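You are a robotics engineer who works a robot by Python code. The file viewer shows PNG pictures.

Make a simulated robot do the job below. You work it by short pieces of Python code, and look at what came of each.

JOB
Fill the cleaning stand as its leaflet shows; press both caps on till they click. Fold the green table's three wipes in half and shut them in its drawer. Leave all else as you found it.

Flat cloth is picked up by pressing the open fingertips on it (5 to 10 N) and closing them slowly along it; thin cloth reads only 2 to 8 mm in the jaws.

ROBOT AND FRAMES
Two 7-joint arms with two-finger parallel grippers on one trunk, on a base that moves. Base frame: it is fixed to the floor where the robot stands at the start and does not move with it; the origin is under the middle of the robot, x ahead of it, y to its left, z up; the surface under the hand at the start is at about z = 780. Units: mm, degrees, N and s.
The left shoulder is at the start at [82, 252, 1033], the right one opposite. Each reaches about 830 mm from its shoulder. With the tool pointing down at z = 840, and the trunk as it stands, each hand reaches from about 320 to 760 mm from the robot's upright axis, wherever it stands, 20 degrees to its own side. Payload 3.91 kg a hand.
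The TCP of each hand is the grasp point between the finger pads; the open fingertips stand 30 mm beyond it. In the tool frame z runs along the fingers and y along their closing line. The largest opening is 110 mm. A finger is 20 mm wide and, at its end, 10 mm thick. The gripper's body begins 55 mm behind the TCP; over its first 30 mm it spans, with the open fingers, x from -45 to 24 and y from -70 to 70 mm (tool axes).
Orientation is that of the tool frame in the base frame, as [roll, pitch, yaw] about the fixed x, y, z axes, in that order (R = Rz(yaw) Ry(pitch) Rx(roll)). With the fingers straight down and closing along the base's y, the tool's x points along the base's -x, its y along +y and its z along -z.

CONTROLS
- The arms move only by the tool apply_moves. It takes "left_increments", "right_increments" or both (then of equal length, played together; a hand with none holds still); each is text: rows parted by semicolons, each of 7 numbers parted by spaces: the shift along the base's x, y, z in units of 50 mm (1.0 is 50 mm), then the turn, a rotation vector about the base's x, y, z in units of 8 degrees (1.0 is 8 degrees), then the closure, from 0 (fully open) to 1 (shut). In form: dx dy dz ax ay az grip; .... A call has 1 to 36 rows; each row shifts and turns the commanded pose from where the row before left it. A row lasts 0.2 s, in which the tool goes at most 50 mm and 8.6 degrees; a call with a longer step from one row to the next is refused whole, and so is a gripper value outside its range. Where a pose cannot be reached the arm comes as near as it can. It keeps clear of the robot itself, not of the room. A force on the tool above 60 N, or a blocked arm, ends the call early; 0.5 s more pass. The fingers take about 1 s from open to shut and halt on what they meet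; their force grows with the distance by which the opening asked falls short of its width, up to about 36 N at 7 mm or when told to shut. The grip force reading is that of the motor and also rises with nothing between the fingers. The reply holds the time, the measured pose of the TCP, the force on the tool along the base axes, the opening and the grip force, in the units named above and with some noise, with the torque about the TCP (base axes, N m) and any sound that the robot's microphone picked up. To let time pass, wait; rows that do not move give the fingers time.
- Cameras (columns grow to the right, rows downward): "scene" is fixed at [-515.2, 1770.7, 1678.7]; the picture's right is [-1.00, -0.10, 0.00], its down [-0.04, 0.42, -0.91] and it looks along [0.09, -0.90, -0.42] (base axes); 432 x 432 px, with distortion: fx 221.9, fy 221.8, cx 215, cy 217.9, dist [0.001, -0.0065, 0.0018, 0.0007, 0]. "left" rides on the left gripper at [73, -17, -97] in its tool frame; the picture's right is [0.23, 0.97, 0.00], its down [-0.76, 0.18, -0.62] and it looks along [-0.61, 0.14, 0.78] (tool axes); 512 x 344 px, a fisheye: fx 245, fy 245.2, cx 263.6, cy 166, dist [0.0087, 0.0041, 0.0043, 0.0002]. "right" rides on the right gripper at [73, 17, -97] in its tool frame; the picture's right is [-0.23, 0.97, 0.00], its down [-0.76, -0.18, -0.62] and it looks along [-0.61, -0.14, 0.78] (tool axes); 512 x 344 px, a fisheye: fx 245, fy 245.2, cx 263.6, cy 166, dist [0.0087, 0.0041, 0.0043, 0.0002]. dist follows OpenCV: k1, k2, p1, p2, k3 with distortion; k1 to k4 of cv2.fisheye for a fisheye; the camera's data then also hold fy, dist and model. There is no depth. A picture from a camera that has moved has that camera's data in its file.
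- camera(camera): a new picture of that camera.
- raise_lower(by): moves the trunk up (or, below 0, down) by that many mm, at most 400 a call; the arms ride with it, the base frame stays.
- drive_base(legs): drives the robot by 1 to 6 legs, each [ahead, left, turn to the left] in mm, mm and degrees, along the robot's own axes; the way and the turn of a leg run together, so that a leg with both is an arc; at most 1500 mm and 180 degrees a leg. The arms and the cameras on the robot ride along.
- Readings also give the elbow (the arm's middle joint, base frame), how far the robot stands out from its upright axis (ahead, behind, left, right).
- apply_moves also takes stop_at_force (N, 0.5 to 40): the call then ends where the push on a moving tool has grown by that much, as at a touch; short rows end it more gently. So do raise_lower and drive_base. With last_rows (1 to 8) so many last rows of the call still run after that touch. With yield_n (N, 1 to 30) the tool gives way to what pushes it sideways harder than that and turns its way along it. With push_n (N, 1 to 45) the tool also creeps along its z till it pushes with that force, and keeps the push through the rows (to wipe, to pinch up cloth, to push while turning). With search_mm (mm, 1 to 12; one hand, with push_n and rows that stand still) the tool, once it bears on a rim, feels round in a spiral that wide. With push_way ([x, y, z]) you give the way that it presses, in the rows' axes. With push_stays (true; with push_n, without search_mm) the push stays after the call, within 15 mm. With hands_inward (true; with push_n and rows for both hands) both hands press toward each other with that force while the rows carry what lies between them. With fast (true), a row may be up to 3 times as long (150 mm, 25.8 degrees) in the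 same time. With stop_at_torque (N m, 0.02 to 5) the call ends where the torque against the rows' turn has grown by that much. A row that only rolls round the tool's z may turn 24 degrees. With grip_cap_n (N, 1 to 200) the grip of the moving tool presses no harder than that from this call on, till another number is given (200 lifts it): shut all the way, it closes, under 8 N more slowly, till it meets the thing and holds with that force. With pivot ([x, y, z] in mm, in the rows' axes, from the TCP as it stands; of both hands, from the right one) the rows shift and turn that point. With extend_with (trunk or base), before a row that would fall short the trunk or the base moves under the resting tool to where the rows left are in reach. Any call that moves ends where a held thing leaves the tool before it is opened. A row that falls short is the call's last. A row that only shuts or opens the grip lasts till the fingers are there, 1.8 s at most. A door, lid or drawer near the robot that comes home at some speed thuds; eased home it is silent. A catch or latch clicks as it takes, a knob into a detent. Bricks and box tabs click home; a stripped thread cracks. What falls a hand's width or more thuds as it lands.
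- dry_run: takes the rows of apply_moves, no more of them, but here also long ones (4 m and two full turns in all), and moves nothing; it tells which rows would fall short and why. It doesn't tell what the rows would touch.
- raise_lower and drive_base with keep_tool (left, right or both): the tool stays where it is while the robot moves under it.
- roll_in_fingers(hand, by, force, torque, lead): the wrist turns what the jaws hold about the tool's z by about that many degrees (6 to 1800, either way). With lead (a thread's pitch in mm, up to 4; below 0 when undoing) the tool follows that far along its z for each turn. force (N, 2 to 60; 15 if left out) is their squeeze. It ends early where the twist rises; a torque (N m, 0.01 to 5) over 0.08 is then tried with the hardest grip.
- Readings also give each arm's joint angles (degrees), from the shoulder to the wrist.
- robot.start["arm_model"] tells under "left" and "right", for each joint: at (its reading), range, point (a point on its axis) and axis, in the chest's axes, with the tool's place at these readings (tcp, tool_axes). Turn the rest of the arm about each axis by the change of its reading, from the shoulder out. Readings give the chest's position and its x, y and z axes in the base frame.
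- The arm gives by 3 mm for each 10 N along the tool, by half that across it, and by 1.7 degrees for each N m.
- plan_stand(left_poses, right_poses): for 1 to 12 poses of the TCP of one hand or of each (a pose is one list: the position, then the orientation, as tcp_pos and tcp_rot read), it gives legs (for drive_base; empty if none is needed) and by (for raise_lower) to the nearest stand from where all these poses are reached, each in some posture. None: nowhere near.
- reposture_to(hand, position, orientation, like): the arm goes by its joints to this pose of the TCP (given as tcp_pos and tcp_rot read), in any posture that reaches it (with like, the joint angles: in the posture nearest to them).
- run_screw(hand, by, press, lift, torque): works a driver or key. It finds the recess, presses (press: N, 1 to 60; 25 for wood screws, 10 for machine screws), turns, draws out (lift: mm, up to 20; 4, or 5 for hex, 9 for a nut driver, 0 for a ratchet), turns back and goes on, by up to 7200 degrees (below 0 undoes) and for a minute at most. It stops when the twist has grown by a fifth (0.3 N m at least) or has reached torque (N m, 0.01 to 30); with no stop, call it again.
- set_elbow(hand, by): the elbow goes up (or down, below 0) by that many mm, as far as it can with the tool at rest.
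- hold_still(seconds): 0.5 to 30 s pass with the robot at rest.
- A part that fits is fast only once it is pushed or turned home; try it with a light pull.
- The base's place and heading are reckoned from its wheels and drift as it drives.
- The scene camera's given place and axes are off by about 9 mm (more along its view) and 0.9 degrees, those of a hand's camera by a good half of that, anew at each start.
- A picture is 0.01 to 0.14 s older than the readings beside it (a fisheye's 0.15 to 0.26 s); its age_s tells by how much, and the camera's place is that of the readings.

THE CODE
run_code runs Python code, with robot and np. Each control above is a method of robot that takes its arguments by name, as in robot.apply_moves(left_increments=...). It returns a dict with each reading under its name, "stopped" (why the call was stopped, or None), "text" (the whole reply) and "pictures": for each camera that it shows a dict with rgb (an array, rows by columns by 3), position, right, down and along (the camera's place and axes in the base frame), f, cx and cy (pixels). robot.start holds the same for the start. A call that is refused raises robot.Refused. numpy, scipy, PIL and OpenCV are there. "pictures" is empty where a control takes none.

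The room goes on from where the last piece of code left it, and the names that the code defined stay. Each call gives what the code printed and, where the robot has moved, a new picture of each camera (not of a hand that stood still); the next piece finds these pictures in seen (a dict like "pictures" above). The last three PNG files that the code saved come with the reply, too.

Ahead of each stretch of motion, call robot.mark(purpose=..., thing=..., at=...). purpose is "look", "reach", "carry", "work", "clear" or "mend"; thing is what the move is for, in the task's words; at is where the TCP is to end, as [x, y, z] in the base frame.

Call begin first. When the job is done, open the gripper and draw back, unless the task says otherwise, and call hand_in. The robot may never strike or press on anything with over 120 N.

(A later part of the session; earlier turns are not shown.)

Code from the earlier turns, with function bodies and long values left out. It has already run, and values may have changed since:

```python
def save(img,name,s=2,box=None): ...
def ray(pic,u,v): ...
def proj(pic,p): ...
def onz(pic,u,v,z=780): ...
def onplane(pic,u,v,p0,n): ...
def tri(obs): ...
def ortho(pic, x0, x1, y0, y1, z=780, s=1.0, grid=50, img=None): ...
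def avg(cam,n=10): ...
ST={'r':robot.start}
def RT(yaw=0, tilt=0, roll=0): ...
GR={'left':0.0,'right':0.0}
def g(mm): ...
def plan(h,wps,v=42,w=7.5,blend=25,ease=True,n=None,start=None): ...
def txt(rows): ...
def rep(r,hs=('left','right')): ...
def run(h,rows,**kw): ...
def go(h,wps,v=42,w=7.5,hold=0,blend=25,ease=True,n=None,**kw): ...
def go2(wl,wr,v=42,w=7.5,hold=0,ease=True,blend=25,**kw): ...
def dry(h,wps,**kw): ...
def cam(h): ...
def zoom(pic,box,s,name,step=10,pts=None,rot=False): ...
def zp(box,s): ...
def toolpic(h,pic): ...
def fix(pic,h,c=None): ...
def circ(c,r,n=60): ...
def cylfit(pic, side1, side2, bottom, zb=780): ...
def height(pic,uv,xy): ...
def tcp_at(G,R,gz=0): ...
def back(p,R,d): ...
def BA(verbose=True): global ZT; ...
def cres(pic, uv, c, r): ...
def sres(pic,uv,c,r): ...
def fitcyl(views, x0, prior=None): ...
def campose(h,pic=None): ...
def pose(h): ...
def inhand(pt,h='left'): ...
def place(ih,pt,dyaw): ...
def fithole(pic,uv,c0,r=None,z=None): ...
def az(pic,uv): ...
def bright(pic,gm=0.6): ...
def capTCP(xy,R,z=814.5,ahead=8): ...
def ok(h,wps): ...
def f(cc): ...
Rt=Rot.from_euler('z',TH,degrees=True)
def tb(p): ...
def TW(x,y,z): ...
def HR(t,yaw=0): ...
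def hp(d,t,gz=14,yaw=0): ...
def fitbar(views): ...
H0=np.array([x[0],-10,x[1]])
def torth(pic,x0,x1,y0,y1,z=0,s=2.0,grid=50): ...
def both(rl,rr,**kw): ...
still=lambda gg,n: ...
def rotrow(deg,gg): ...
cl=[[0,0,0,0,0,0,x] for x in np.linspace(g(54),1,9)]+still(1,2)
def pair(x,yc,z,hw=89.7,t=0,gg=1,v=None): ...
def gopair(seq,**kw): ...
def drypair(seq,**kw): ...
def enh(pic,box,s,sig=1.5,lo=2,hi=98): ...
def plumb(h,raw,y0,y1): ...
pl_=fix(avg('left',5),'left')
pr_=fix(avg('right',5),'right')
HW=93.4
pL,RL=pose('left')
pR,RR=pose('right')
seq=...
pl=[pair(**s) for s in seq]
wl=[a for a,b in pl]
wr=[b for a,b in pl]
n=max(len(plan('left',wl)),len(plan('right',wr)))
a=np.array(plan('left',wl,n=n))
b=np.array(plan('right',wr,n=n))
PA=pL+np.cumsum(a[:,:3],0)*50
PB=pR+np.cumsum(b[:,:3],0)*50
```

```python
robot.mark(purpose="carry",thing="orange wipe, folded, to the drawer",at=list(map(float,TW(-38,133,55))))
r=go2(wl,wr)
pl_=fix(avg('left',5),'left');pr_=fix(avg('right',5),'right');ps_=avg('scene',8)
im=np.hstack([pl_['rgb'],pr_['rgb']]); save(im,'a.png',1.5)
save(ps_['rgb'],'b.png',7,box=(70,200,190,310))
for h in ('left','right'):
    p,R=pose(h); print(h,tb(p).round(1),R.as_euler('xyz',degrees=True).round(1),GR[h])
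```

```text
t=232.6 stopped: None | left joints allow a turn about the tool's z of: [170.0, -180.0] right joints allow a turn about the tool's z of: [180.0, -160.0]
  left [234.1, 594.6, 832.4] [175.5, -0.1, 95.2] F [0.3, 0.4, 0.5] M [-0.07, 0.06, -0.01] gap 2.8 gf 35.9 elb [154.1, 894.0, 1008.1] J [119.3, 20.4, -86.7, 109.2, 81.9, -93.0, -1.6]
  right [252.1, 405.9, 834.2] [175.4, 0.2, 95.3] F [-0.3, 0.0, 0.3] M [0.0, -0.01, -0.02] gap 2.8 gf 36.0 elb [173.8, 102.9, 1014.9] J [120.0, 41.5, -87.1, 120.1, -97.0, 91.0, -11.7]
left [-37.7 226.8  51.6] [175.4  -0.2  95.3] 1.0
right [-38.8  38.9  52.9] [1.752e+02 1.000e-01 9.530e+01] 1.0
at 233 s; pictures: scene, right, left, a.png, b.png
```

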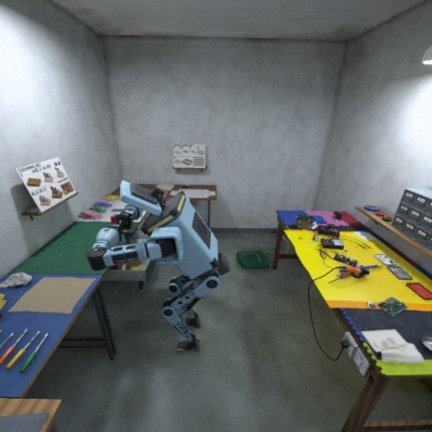

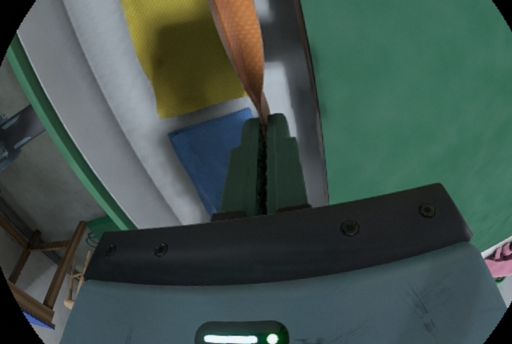

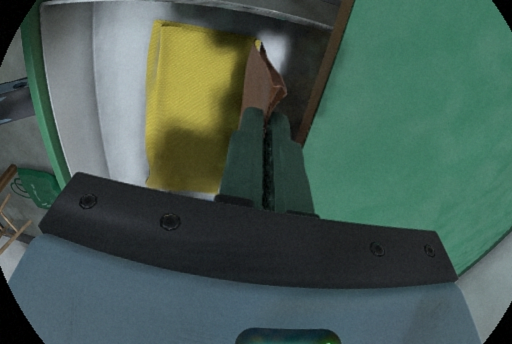

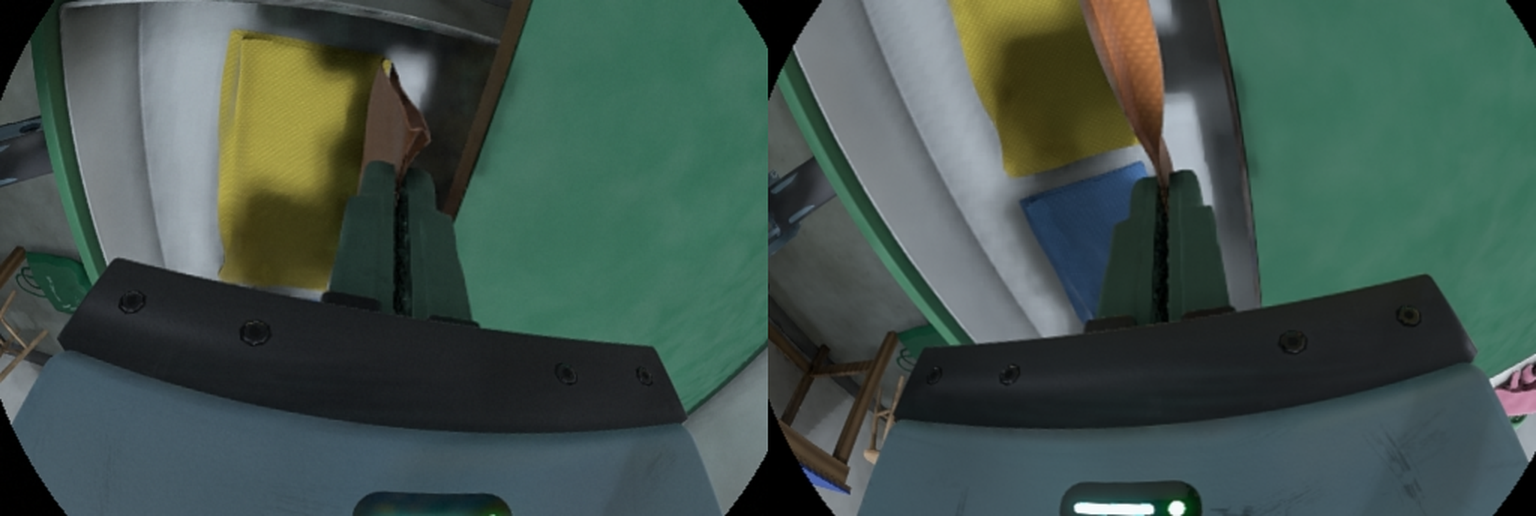

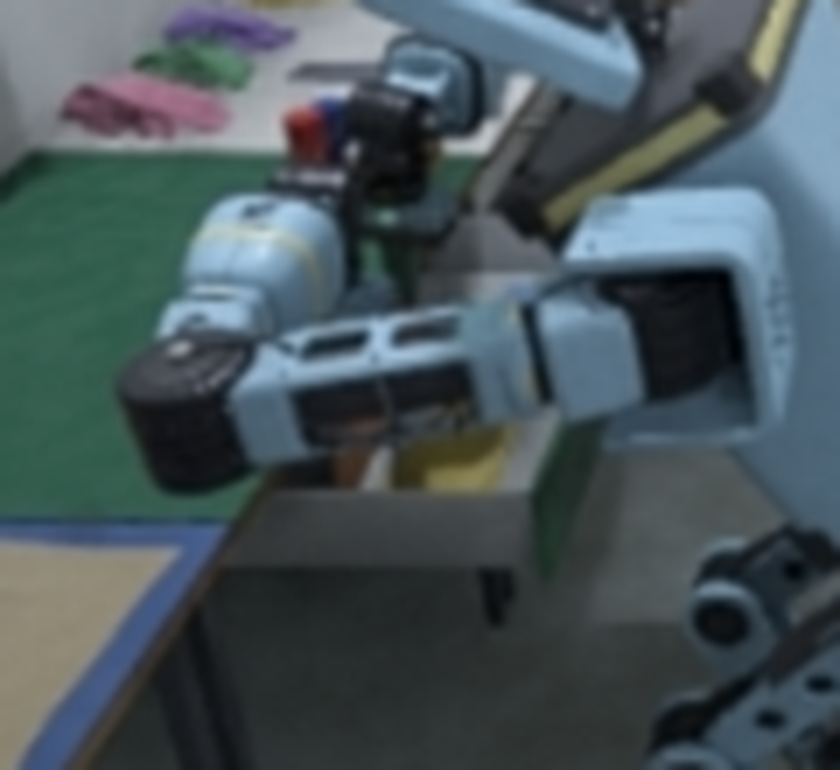

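```python
a=torth(pl_,-260,30,-20,300,z=-120,s=2.4); b=torth(pr_,-260,30,-120,200,z=-118,s=2.4)
save(np.hstack([a,b]),'a.png',1)
a=zoom(pl_,(215,20,315,130),7,None); b=zoom(pr_,(190,0,290,110),7,None)
save(np.hstack([bright(dict(rgb=a),0.7)['rgb'] if isinstance(bright(dict(rgb=a),0.7),dict) else bright(dict(rgb=a),0.7),b]),'b.png',1)
```

```text
at 233 s; pictures: a.png, b.png
```

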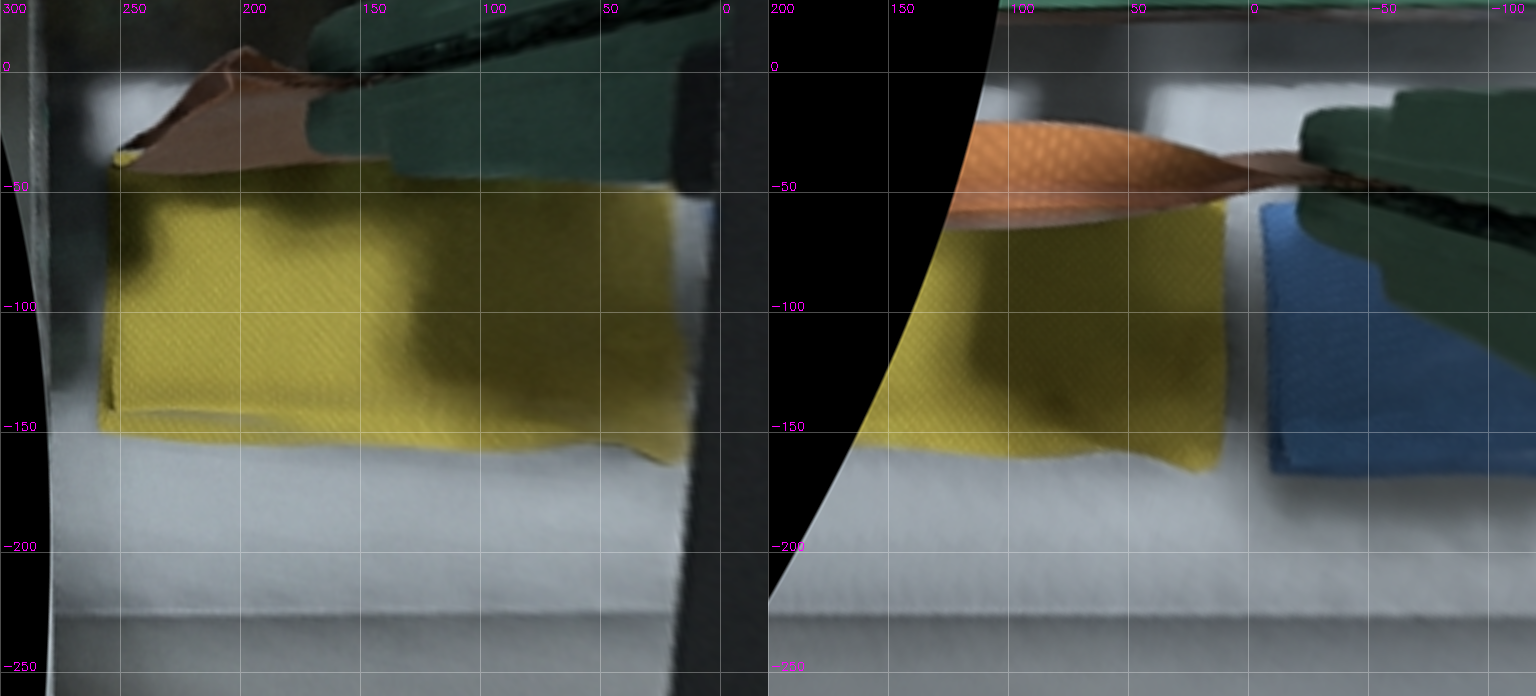

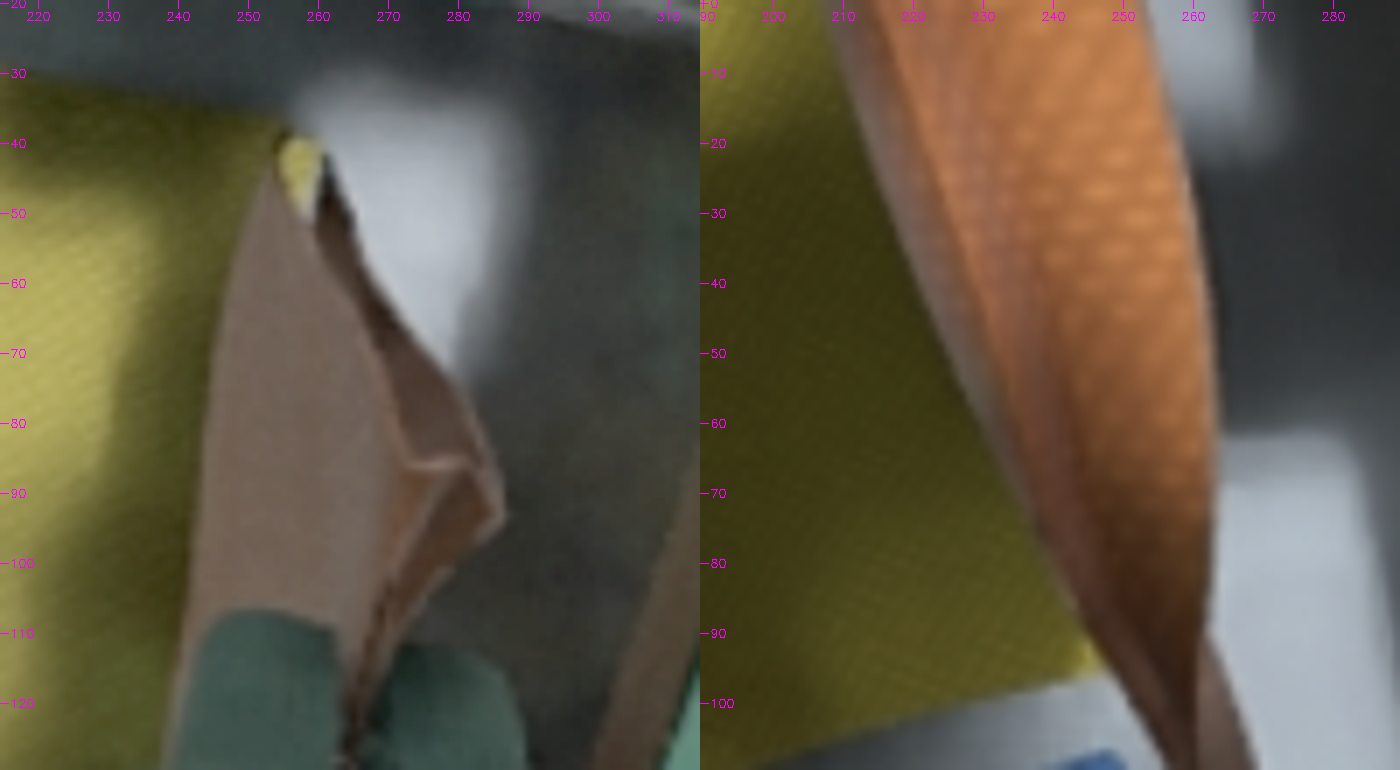

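```python
seq=[dict(x=-40,yc=133,z=20,hw=HW,t=8),dict(x=-60,yc=133,z=0,hw=HW,t=13),dict(x=-141,yc=133,z=-77,hw=HW,t=16)]
if drypair(seq,v=12):
    robot.mark(purpose="carry",thing="orange wipe, folded, laid in the drawer",at=list(map(float,TW(-141,133,-77))))
    r=gopair(seq,v=12,stop_at_force=None) if False else gopair(seq,v=12)
    pl_=fix(avg('left',6),'left');pr_=fix(avg('right',6),'right')
    a=torth(pl_,-230,30,-20,300,z=-115,s=2.4); b=torth(pr_,-230,30,-120,200,z=-113,s=2.4)
    save(np.hstack([a,b]),'a.png',1)
    save(np.hstack([pl_['rgb'],pr_['rgb']]),'b.png',1.5)
    for h in ('left','right'):
        p,R=pose(h); print(h,tb(p).round(1),R.as_euler('xyz',degrees=True).round(1),GR[h])
```

```text
16 every row is in reach
t=236.8 stopped: None | left joints allow a turn about the tool's z of: [220.0, -180.0] right joints allow a turn about the tool's z of: [200.0, -210.0]
  left [132.3, 584.2, 703.8] [164.2, 0.1, 95.4] F [1.1, 0.4, 0.9] M [-0.05, 0.22, -0.01] gap 2.8 gf 35.9 elb [141.8, 880.2, 925.1] J [106.0, 17.9, -104.0, 126.4, 50.0, -91.1, 22.5]
  right [149.2, 396.9, 705.8] [164.4, 0.0, 94.9] F [-0.5, 0.3, 0.1] M [-0.03, -0.02, -0.01] gap 2.8 gf 35.7 elb [149.0, 90.9, 934.9] J [103.7, 43.3, -103.4, 139.3, -135.8, 86.9, 10.8]
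left [-140.   225.6  -77. ] [164.1   0.   95.5] 1.0
right [-142.1   39.3  -75.6] [ 1.642e+02 -1.000e-01  9.500e+01] 1.0
at 237 s; pictures: scene, right, left, a.png, b.png
```

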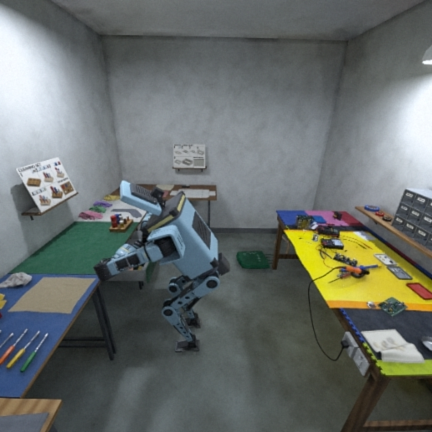

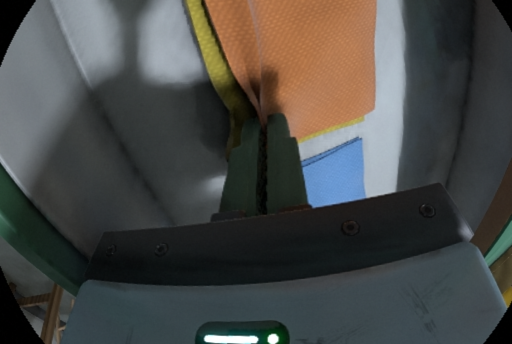

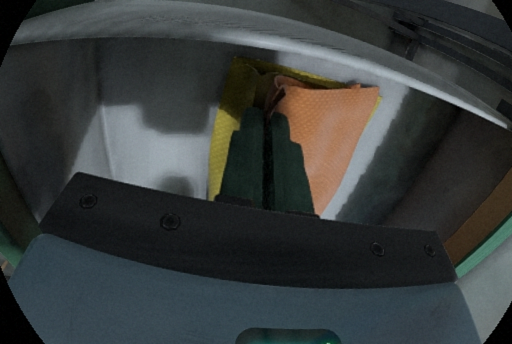

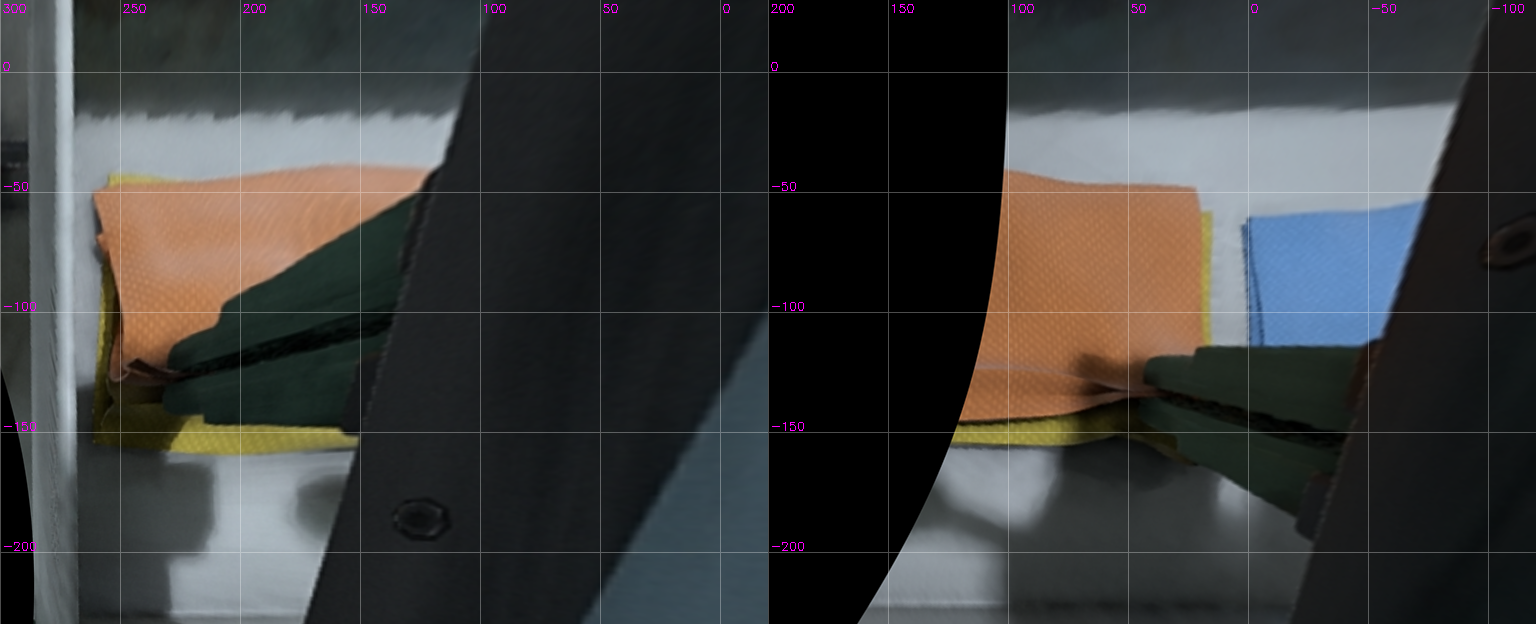

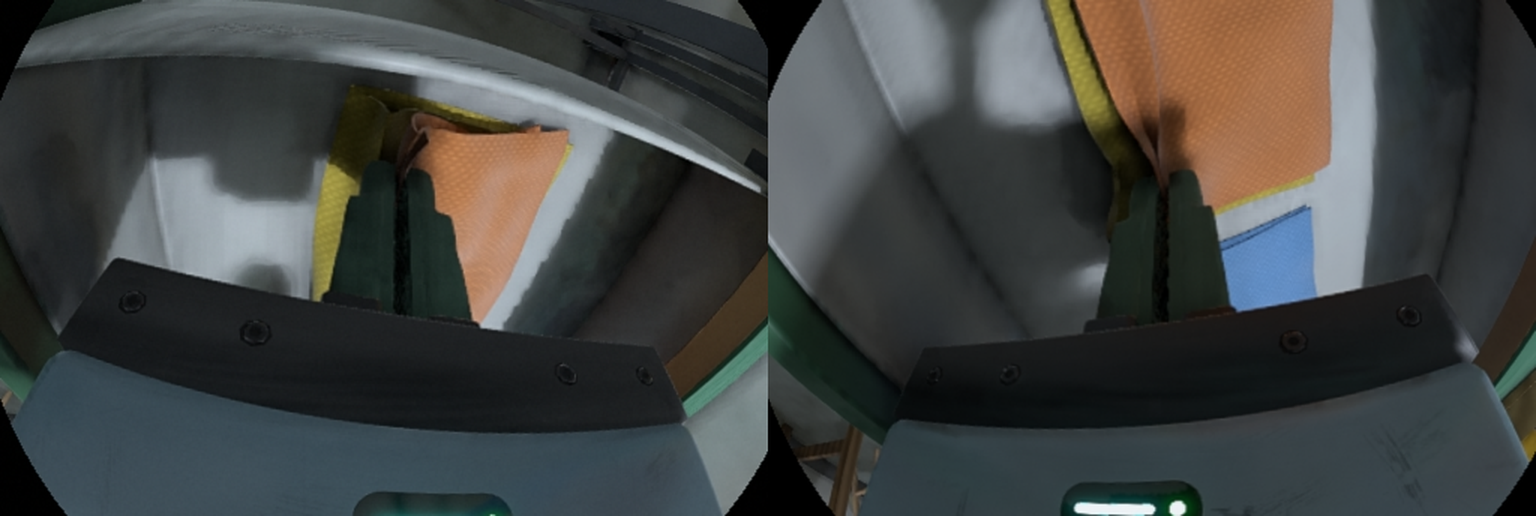

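```python
pl_=fix(avg('left',14),'left');pr_=fix(avg('right',14),'right')
def B(p,gm):
    q=bright(p,gm); 
    if isinstance(q,dict): return q
    d=dict(p); d['rgb']=q; return d
a=zoom(B(pl_,0.65),(240,50,400,140),9,'a.png')
b=zoom(B(pr_,0.8),(270,70,400,170),9,'b.png')
for nm,uv in (('upper corner',(379,88)),('lower corner',(360,85))):
    for z in (-112,-116,-120):
        print(nm,z,tb(onz(pl_,*uv,781+z)).round(1))
```

```text
upper corner -112 [ -52.4  261.3 -112. ]
upper corner -116 [ -48.2  260.3 -116. ]
upper corner -120 [ -44.   259.2 -120. ]
lower corner -112 [ -70.1  259.7 -112. ]
lower corner -116 [ -66.5  258.6 -116. ]
lower corner -120 [ -62.9  257.5 -120. ]
at 237 s; pictures: a.png, b.png
```

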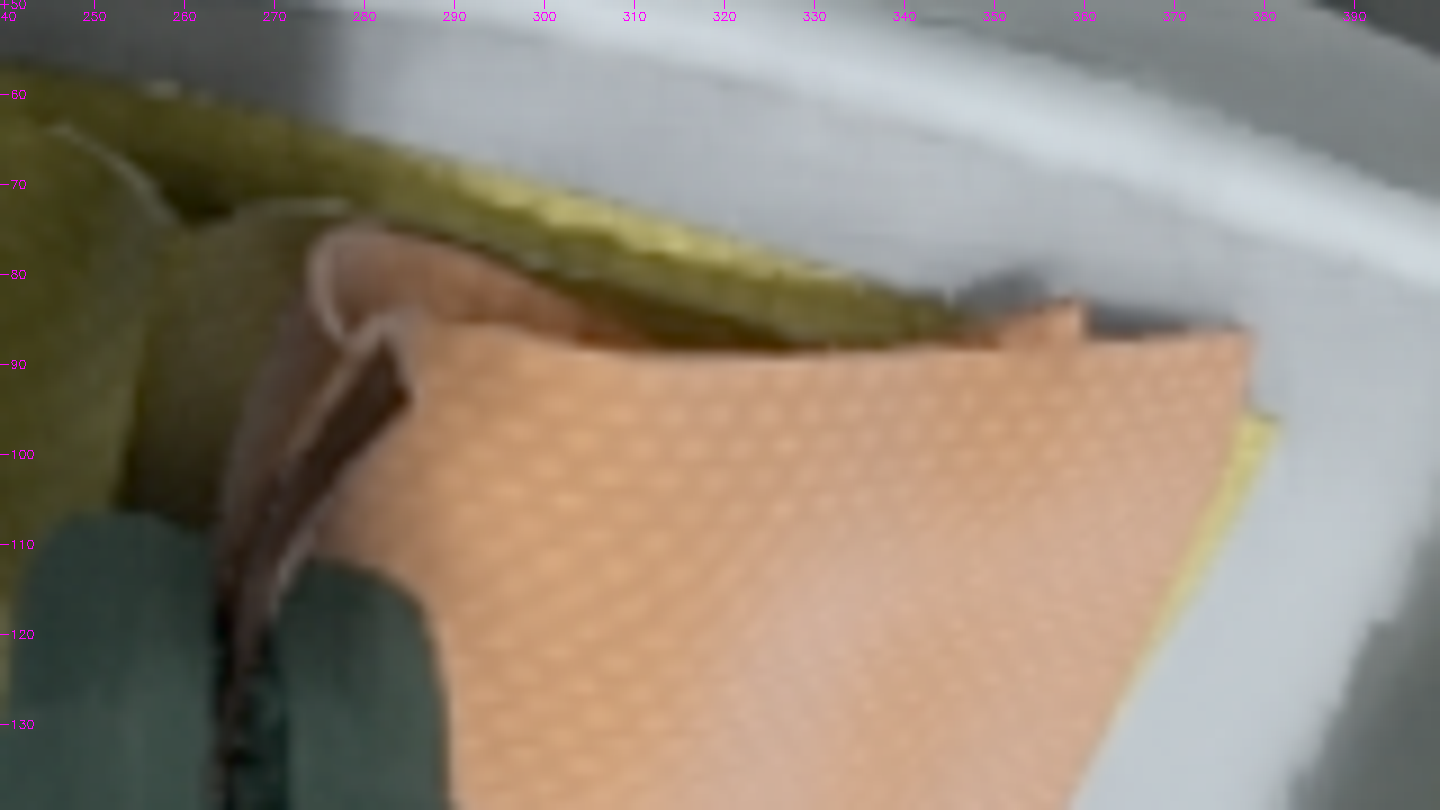

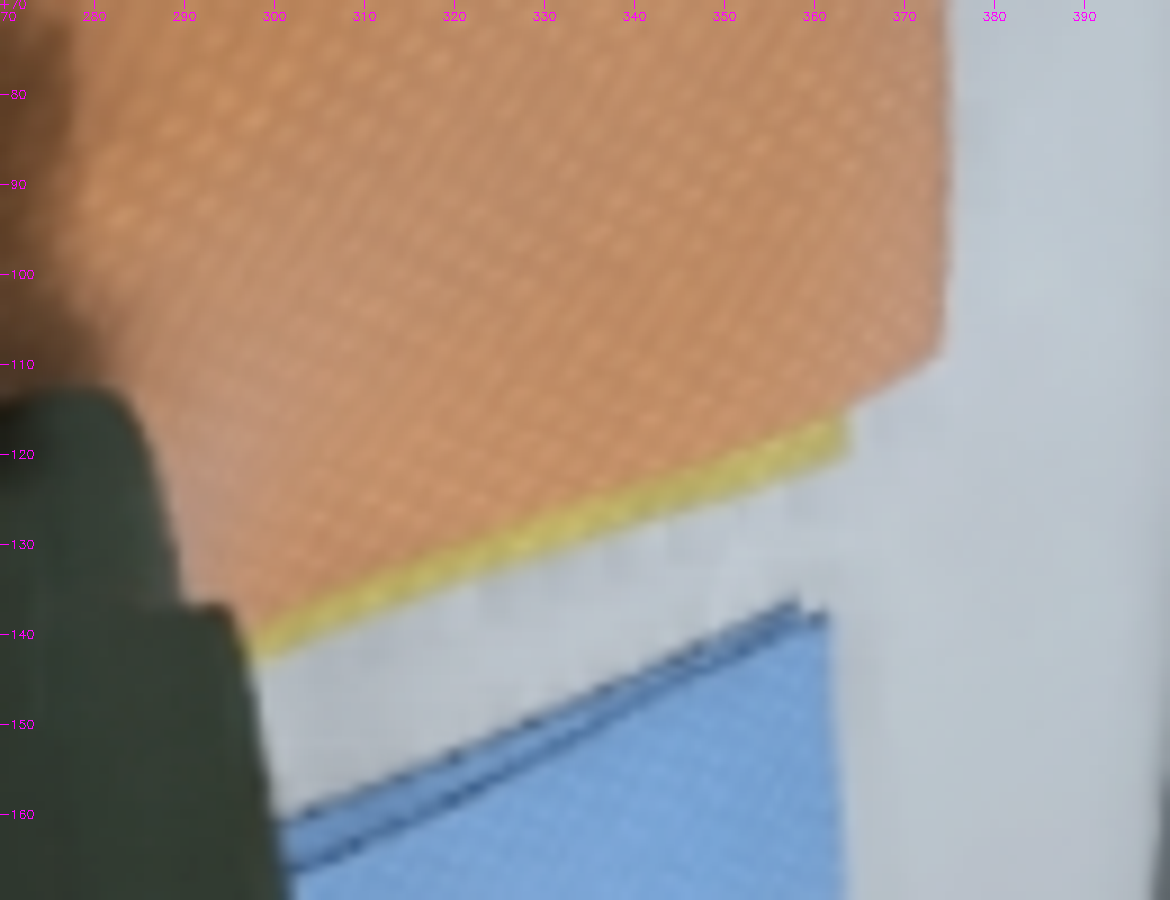

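```python
seq=[dict(x=-146.5,yc=133,z=-79,hw=HW,t=10)]
if drypair(seq,v=4,w=2.5):
    robot.mark(purpose="work",thing="orange wipe: even out the two layers",at=list(map(float,TW(-146.5,133,-79))))
    r=gopair(seq,v=4,w=2.5)
    pl_=fix(avg('left',12),'left');pr_=fix(avg('right',12),'right')
    a=torth(pl_,-230,30,-20,300,z=-115,s=2.4); b=torth(pr_,-230,30,-120,200,z=-113,s=2.4)
    save(np.hstack([a,b]),'a.png',1)
    a=zoom(B(pl_,0.65),(240,50,400,140),9,'b.png')
    for h in ('left','right'):
        p,R=pose(h); print(h,tb(p).round(1),R.as_euler('xyz',degrees=True).round(1),GR[h])
```

```text
4 every row is in reach
t=237.9 stopped: None | left joints allow a turn about the tool's z of: [220.0, -180.0] right joints allow a turn about the tool's z of: [190.0, -210.0]
  left [126.6, 584.6, 701.4] [169.7, 0.1, 95.4] F [1.0, 0.4, 0.6] M [-0.05, 0.16, -0.01] gap 2.8 gf 36.1 elb [139.0, 885.1, 923.1] J [105.3, 18.8, -102.1, 125.0, 55.4, -89.2, 19.6]
  right [144.6, 396.4, 704.4] [170.1, 0.0, 95.4] F [-0.4, 0.3, 0.1] M [-0.02, -0.03, -0.01] gap 2.8 gf 36.2 elb [150.1, 91.0, 938.0] J [104.1, 43.6, -101.9, 137.3, -128.5, 85.2, 7.6]
left [-145.9  226.6  -79.4] [169.6   0.   95.4] 1.0
right [-146.7   39.5  -77.3] [ 1.699e+02 -1.000e-01  9.540e+01] 1.0
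at 238 s; pictures: scene, right, left, a.png, b.png
```

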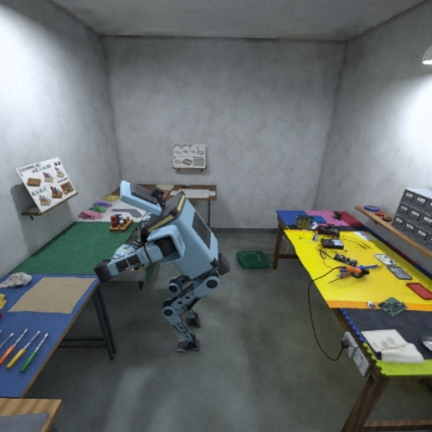

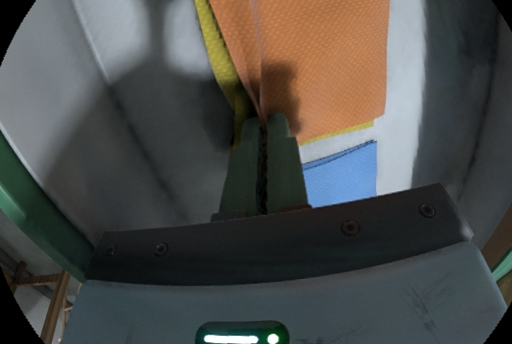

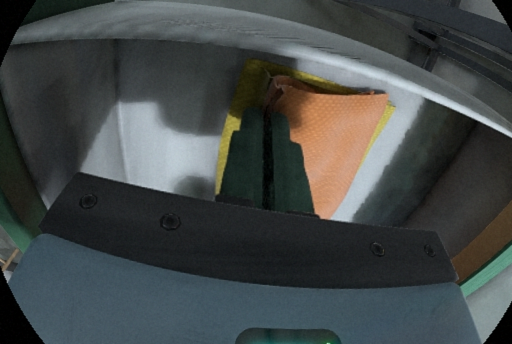

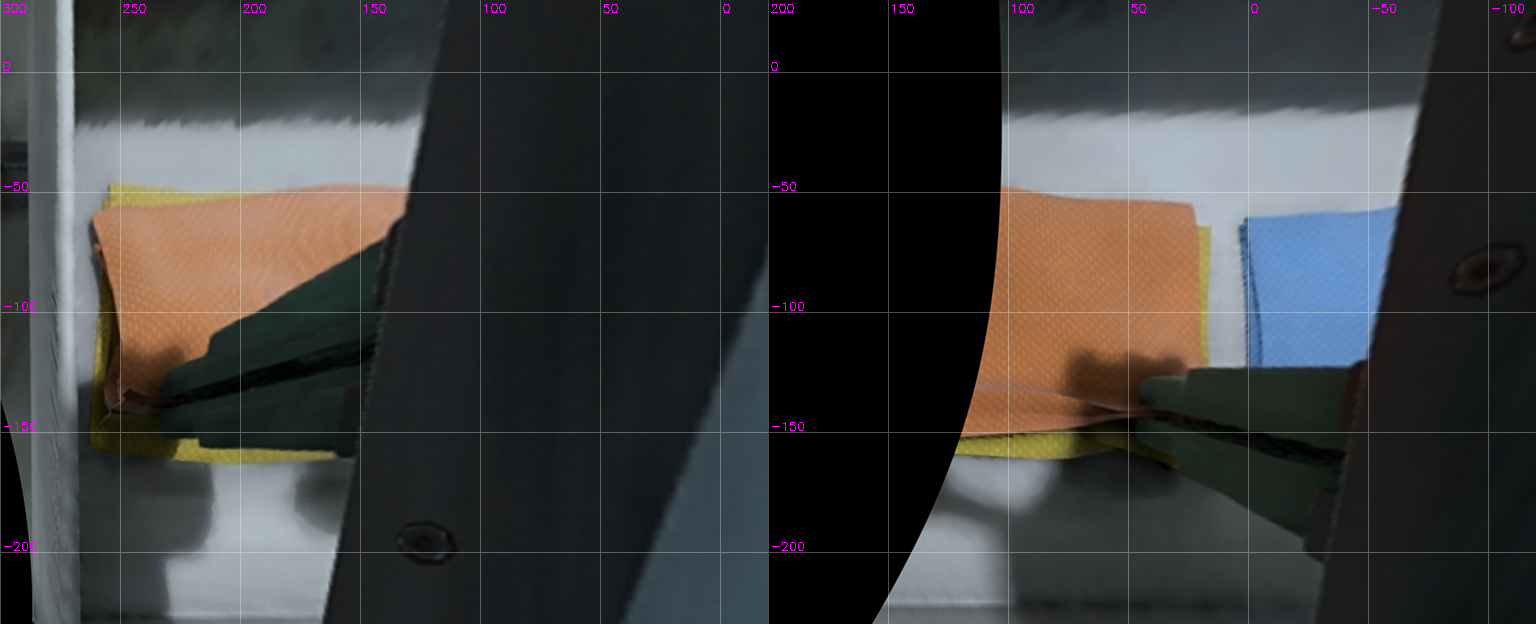

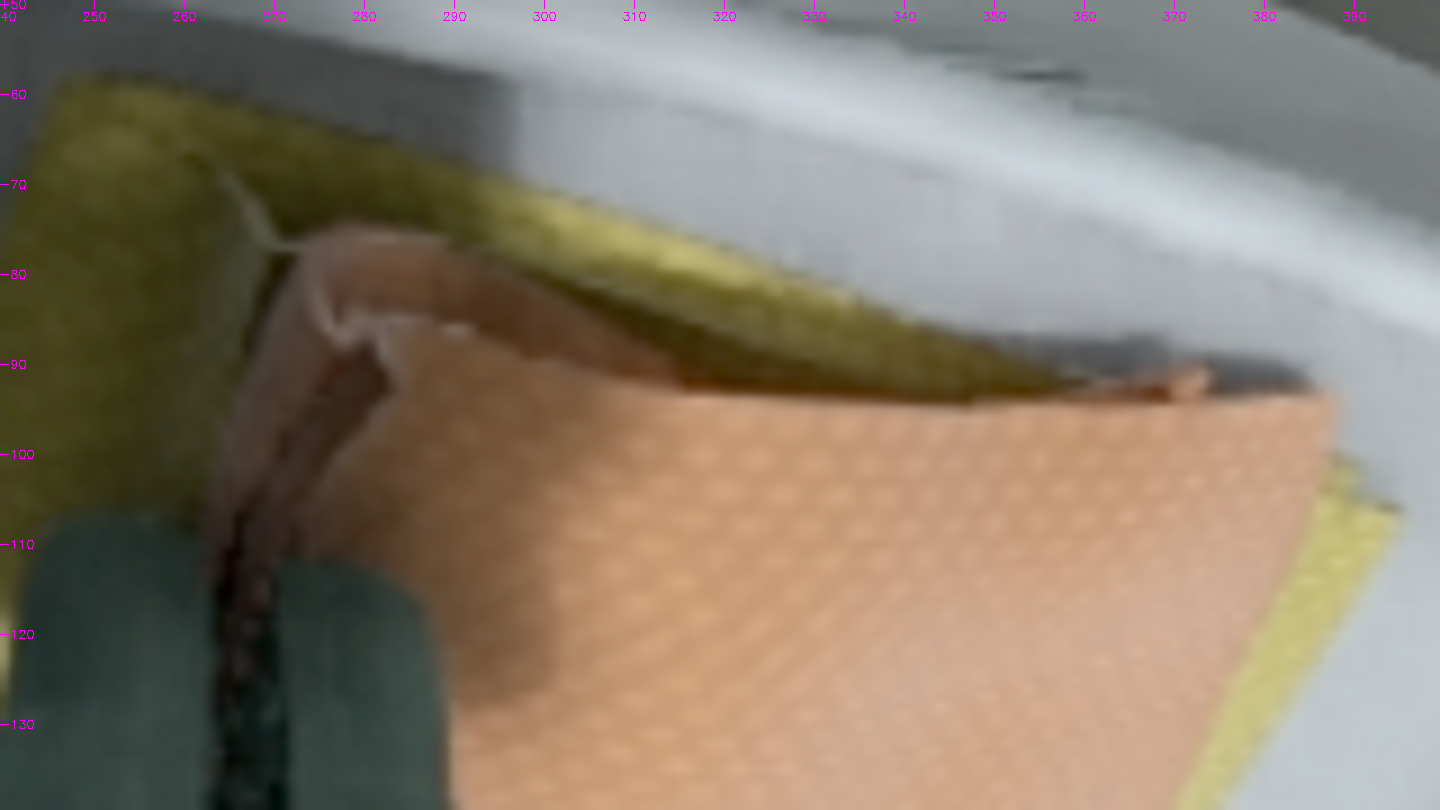

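```python
rel=[dict(x=-152,yc=133,z=-75,hw=HW,t=5,gg=g(16),v=5),dict(x=-163,yc=133,z=-68,hw=HW,t=1,gg=g(30),v=8),dict(x=-181,yc=133,z=-50,hw=HW,t=0,gg=g(38),v=14)]
up=[dict(x=-150,yc=140,z=70,hw=HW,t=0,gg=g(38),v=36)]
drypair(rel+up,blend=3)
print(H0)
for d,t in ((293,5),(293,15),(293,27),(200,35),(100,50),(0,65)):
    p,R=hp(d,t)
    print(d,t,tb(p).round(0))
    dry('right',[(TW(-150,30,70),HR(0),g(38)),(back(p,R,60),R,g(38)),(p,R,g(38))])
r=ST['r']; print({k:r[k] for k in r if k not in ('pictures','text') and not k.startswith(('left','right'))})
```

```text
10 every row is in reach
[ 12.35894152 -10.         -77.31088229]
293 5 [-282.  -10.  -63.]
right 10 right hand would fall short: row 5, 6, 7, 8, 9 (row 5: joint 4 at its end (1 is at the shoulder); short by 14.0 mm and 1.0 degrees; the last pose is in reach with the trunk moved by 100.0 mm; with extend_with the robot looks for a place from which the rows are in reach)
293 15 [-284.  -10.  -64.]
right 11 right hand would fall short: row 5, 6, 7, 8, 9 (row 5: joint 4 at its end (1 is at the shoulder); short by 8.0 mm and 0.0 degrees; the last pose is in reach with the trunk moved by 150.0 mm; with extend_with the robot looks for a place from which the rows are in reach)
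293 27 [-287.  -10.  -65.]
right 11 right hand would fall short: row 5, 6, 7, 8, 9 (row 5: joint 4 at its end (1 is at the shoulder); short by 15.0 mm and 2.0 degrees; the last pose is in reach with the trunk moved by 150.0 mm; with extend_with the robot looks for a place from which the rows are in reach)
200 35 [-196.  -10.  -66.]
right 11 right hand would fall short: row 5, 6, 7, 8, 9 (row 5: joint 4 at its end (1 is at the shoulder); short by 6.0 mm and 3.0 degrees; the last pose is in reach with the trunk moved by 100.0 mm; with extend_with the robot looks for a place from which the rows are in reach)
100 50 [-98. -10. -68.]
right 13 right hand would fall short: row 6, 7, 8, 9, 10, 11 (row 6: joint 4 at its end (1 is at the shoulder); short by 13.0 mm and 7.0 degrees; another posture of the arm reaches the last pose; with extend_with the robot looks for a place from which the rows are in reach)
0 65 [ -0. -10. -71.]
right 15 right hand would fall short: row 6, 7, 8, 9, 10, 11, 12 (row 6: joint 4 at its end (1 is at the shoulder); short by 4.0 mm and 2.0 degrees; another posture of the arm reaches the last pose; with extend_with the robot looks for a place from which the rows are in reach)
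{'stopped': None, 'clock': 237.9, 'trunk travel left (down, up)': [-293.0, 221.0], 'robot x, y, heading': [-215.5, 515.6, 5.3], 'stands out': [460.0, 320.0, 400.0, 530.0], 'chest position': [-151.5, 524.9, 1043.8], 'chest axes': [[0.826, 0.0755, -0.5586], [-0.0911, 0.9958, 0.0], [0.5563, 0.0509, 0.8295]], 'arm_model': {'left': {'at': [156.95, 68.38, -101.36, 109.37, 108.11, -104.25, 42.16], 'range': [[-66.0, 170.0], [-23.0, 147.0], [-147.0, 147.0], [2.0, 144.0], [-164.0, 164.0], [-115.0, 115.0], [-172.0, 172.0]], 'point': [[20.0, 182.0, 0.0], [20.0, 252.0, 0.0], [34.4, 344.8, 33.9], [84.1, 550.5, 135.7], [138.8, 509.4, 212.4], [234.8, 373.8, 339.0], [265.4, 373.7, 293.4]], 'axis': [[0.0, -1.0, 0.0], [-0.9202, 0.0, 0.3915], [-0.1443, -0.9296, -0.3391], [0.8305, 0.0726, -0.5523], [-0.4597, 0.6492, -0.606], [-0.5571, -0.7422, -0.3725], [-0.5571, 0.0014, 0.8304]], 'slides': [False, False, False, False, False, False, False], 'tcp': [340.7, 373.6, 181.2], 'tool_axes': [[-0.8304, -0.0014, -0.5571], [-0.0004, 1.0, -0.002], [0.5571, -0.0014, -0.8304]]}, 'right': {'at': [148.14, 21.83, -85.13, 103.45, -64.56, 97.79, -95.92], 'range': [[-66.0, 170.0], [-23.0, 147.0], [-147.0, 147.0], [2.0, 144.0], [-164.0, 164.0], [-115.0, 115.0], [-172.0, 172.0]], 'point': [[20.0, -182.0, 0.0], [20.0, -252.0, 0.0], [68.9, -289.1, 78.7], [186.8, -348.0, 273.2], [202.5, -255.5, 315.0], [203.8, -49.5, 349.8], [234.4, -49.5, 304.1]], 'axis': [[0.0, -1.0, 0.0], [0.8493, 0.0, -0.5279], [0.49, -0.3719, 0.7884], [-0.8629, -0.0789, 0.4991], [0.006, 0.9861, 0.1663], [-0.827, 0.0984, -0.5536], [0.5562, -0.0008, -0.831]], 'slides': [False, False, False, False, False, False, False], 'tcp': [309.5, -49.7, 191.9], 'tool_axes': [[-0.831, -0.0047, -0.5562], [-0.0034, 1.0, -0.0033], [0.5562, -0.0008, -0.831]]}}, 'stopped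 in row 12 (left hand)': "the force on the tool changed by as much as was asked; the commanded pose now lies on the row's line, as far along as the tool got", 'stopped in row 11 (left hand)': "the force on the tool changed by as much as was asked; the commanded pose now lies on the row's line, as far along as the tool got", 'heard': 'snap', 'the left forearm leant on something, up to 23 N': '', 'the left forearm leant on something, up to 8 N': ''}
at 238 s; pictures: scene
```

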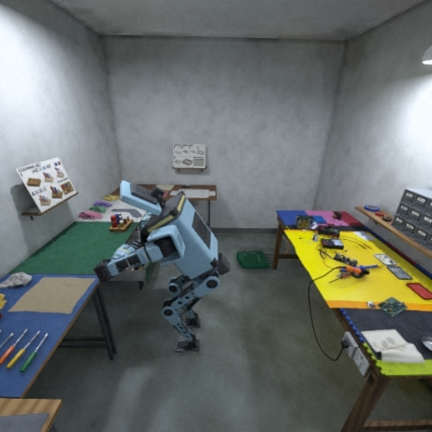

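```python
up=[dict(x=-186,yc=133,z=28,hw=HW,t=0,gg=g(38),v=28)]
if drypair(rel+up,blend=3):
    robot.mark(purpose="clear",thing="orange wipe",at=list(map(float,TW(-186,133,28))))
    r=gopair(rel+up,blend=3)
    pl_=fix(avg('left',12),'left');pr_=fix(avg('right',12),'right')
    a=torth(pl_,-300,30,-20,300,z=-113,s=2.4); b=torth(pr_,-300,30,-200,120,z=-113,s=2.4)
    save(np.hstack([a,b]),'a.png',1)
    save(np.hstack([B(pl_,0.8)['rgb'],B(pr_,0.8)['rgb']]),'b.png',1.6)
    for h in ('left','right'):
        p,R=pose(h); print(h,tb(p).round(1),R.as_euler('xyz',degrees=True).round(1),GR[h])
```

```text
9 right hand would fall short: row 8, 9 (row 8: joint 4 at its end (1 is at the shoulder); short by 11.0 mm and 0.0 degrees; the last pose is in reach with the trunk moved by 50.0 mm; with extend_with the robot looks for a place from which the rows are in reach)
at 238 s; pictures: scene
```

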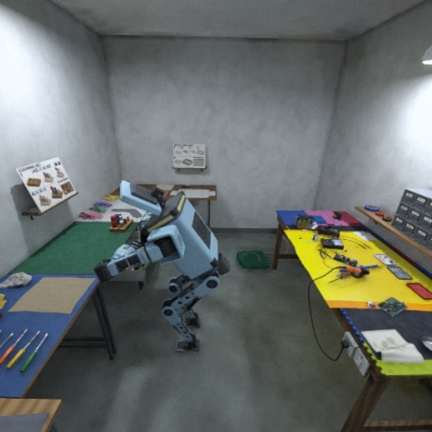

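```python
up=[dict(x=-140,yc=137,z=45,hw=HW,t=0,gg=g(38),v=28)]
drypair(rel+up,blend=3)
def hp2(d,t,X=0,Y=0,gz=14,y=0): return (tcp_at(TW(H0[0]-d+X,y+Y,H0[2]),HR(t),gz),HR(t))
S=(TW(-141,137-HW,47),HR(0),g(38))
for X in (110,140,170):
  for t0 in (25,35):
    p,R=hp2(293,t0,X,y=10)
    wps=[S,(back(p,R,75)+[0,0,20],R,g(38)),(back(p,R,45),R,g(38)),(p,R,g(38)),hp2(190,45,X,y=10),hp2(90,60,X,y=10),hp2(0,65,X,y=10)]
    print(X,t0,tb(back(p,R,75)+[0,0,20]).round()-[X,0,0]); dry('right',wps)
```

```text
10 every row is in reach
110 25 [-318.   10.   23.]
right 17 right hand would fall short: row 5, 6, 7 (row 5: joint 4 at its end (1 is at the shoulder); short by 14.0 mm and 5.0 degrees; another posture of the arm reaches the last pose; with extend_with the robot looks for a place from which the rows are in reach)
110 35 [-332.   10.   16.]
right 18 right hand would fall short: row 5, 6, 7, 8 (row 5: joint 4 at its end (1 is at the shoulder); short by 11.0 mm and 5.0 degrees; another posture of the arm reaches the last pose; with extend_with the robot looks for a place from which the rows are in reach)
140 25 [-318.   10.   23.]
right 17 right hand would fall short: row 5, 6, 7 (row 5: joint 4 at its end (1 is at the shoulder); short by 7.0 mm and 4.0 degrees; another posture of the arm reaches the last pose; with extend_with the robot looks for a place from which the rows are in reach)
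140 35 [-332.   10.   16.]
right 18 right hand would fall short: row 5, 6, 7, 8 (row 5: joint 4 at its end (1 is at the shoulder); short by 6.0 mm and 4.0 degrees; another posture of the arm reaches the last pose; with extend_with the robot looks for a place from which the rows are in reach)
170 25 [-318.   10.   23.]
right 17 right hand would fall short: row 6, 7 (row 6: joint 4 at its end (1 is at the shoulder); short by 12.0 mm and 7.0 degrees; another posture of the arm reaches the last pose; with extend_with the robot looks for a place from which the rows are in reach)
170 35 [-332.   10.   16.]
right 18 right hand would fall short: row 6, 7, 8 (row 6: joint 4 at its end (1 is at the shoulder); short by 11.0 mm and 7.0 degrees; another posture of the arm reaches the last pose; with extend_with the robot looks for a place from which the rows are in reach)
at 238 s; pictures: scene
```

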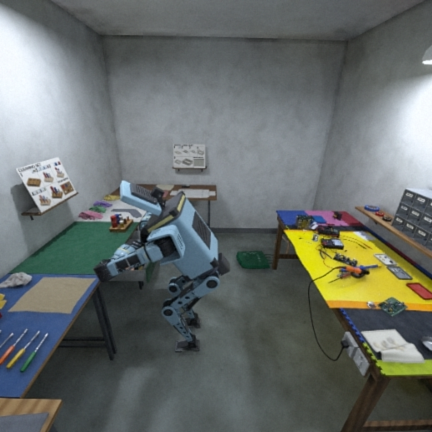

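```python
robot.mark(purpose="clear",thing="orange wipe",at=list(map(float,TW(-140,137,45))))
r=gopair(rel+up,blend=3)
pl_=fix(avg('left',12),'left');pr_=fix(avg('right',12),'right')
a=torth(pl_,-300,30,-20,300,z=-113,s=2.4); b=torth(pr_,-300,30,-200,120,z=-113,s=2.4)
save(np.hstack([a,b]),'a.png',1)
save(np.hstack([B(pl_,0.8)['rgb'],B(pr_,0.8)['rgb']]),'b.png',1.6)
for h in ('left','right'):
    p,R=pose(h); print(h,tb(p).round(1),R.as_euler('xyz',degrees=True).round(1),GR[h])
```

```text
t=240.6 stopped: None | left joints allow a turn about the tool's z of: [180.0, -160.0] right joints allow a turn about the tool's z of: [170.0, -170.0]
  left [133.4, 588.9, 826.1] [-179.9, 0.2, 95.4] F [0.1, 0.5, 0.2] M [-0.06, 0.02, 0.0] gap 38.8 gf 0.0 elb [151.0, 896.9, 988.9] J [115.7, 20.8, -85.5, 125.5, 84.5, -95.4, 14.3]
  right [149.4, 401.2, 829.2] [-179.7, -0.1, 95.5] F [-0.4, -0.1, 0.1] M [0.04, -0.05, 0.01] gap 37.6 gf 0.1 elb [166.9, 92.8, 1010.9] J [118.9, 43.5, -87.6, 137.0, -93.1, 91.9, 3.1]
left [-138.8  230.2   45.3] [179.9   0.2  95.4] 0.6545454545454545
right [-141.3   43.8   48.1] [-1.799e+02 -1.000e-01  9.550e+01] 0.6545454545454545
at 241 s; pictures: scene, right, left, a.png, b.png
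```

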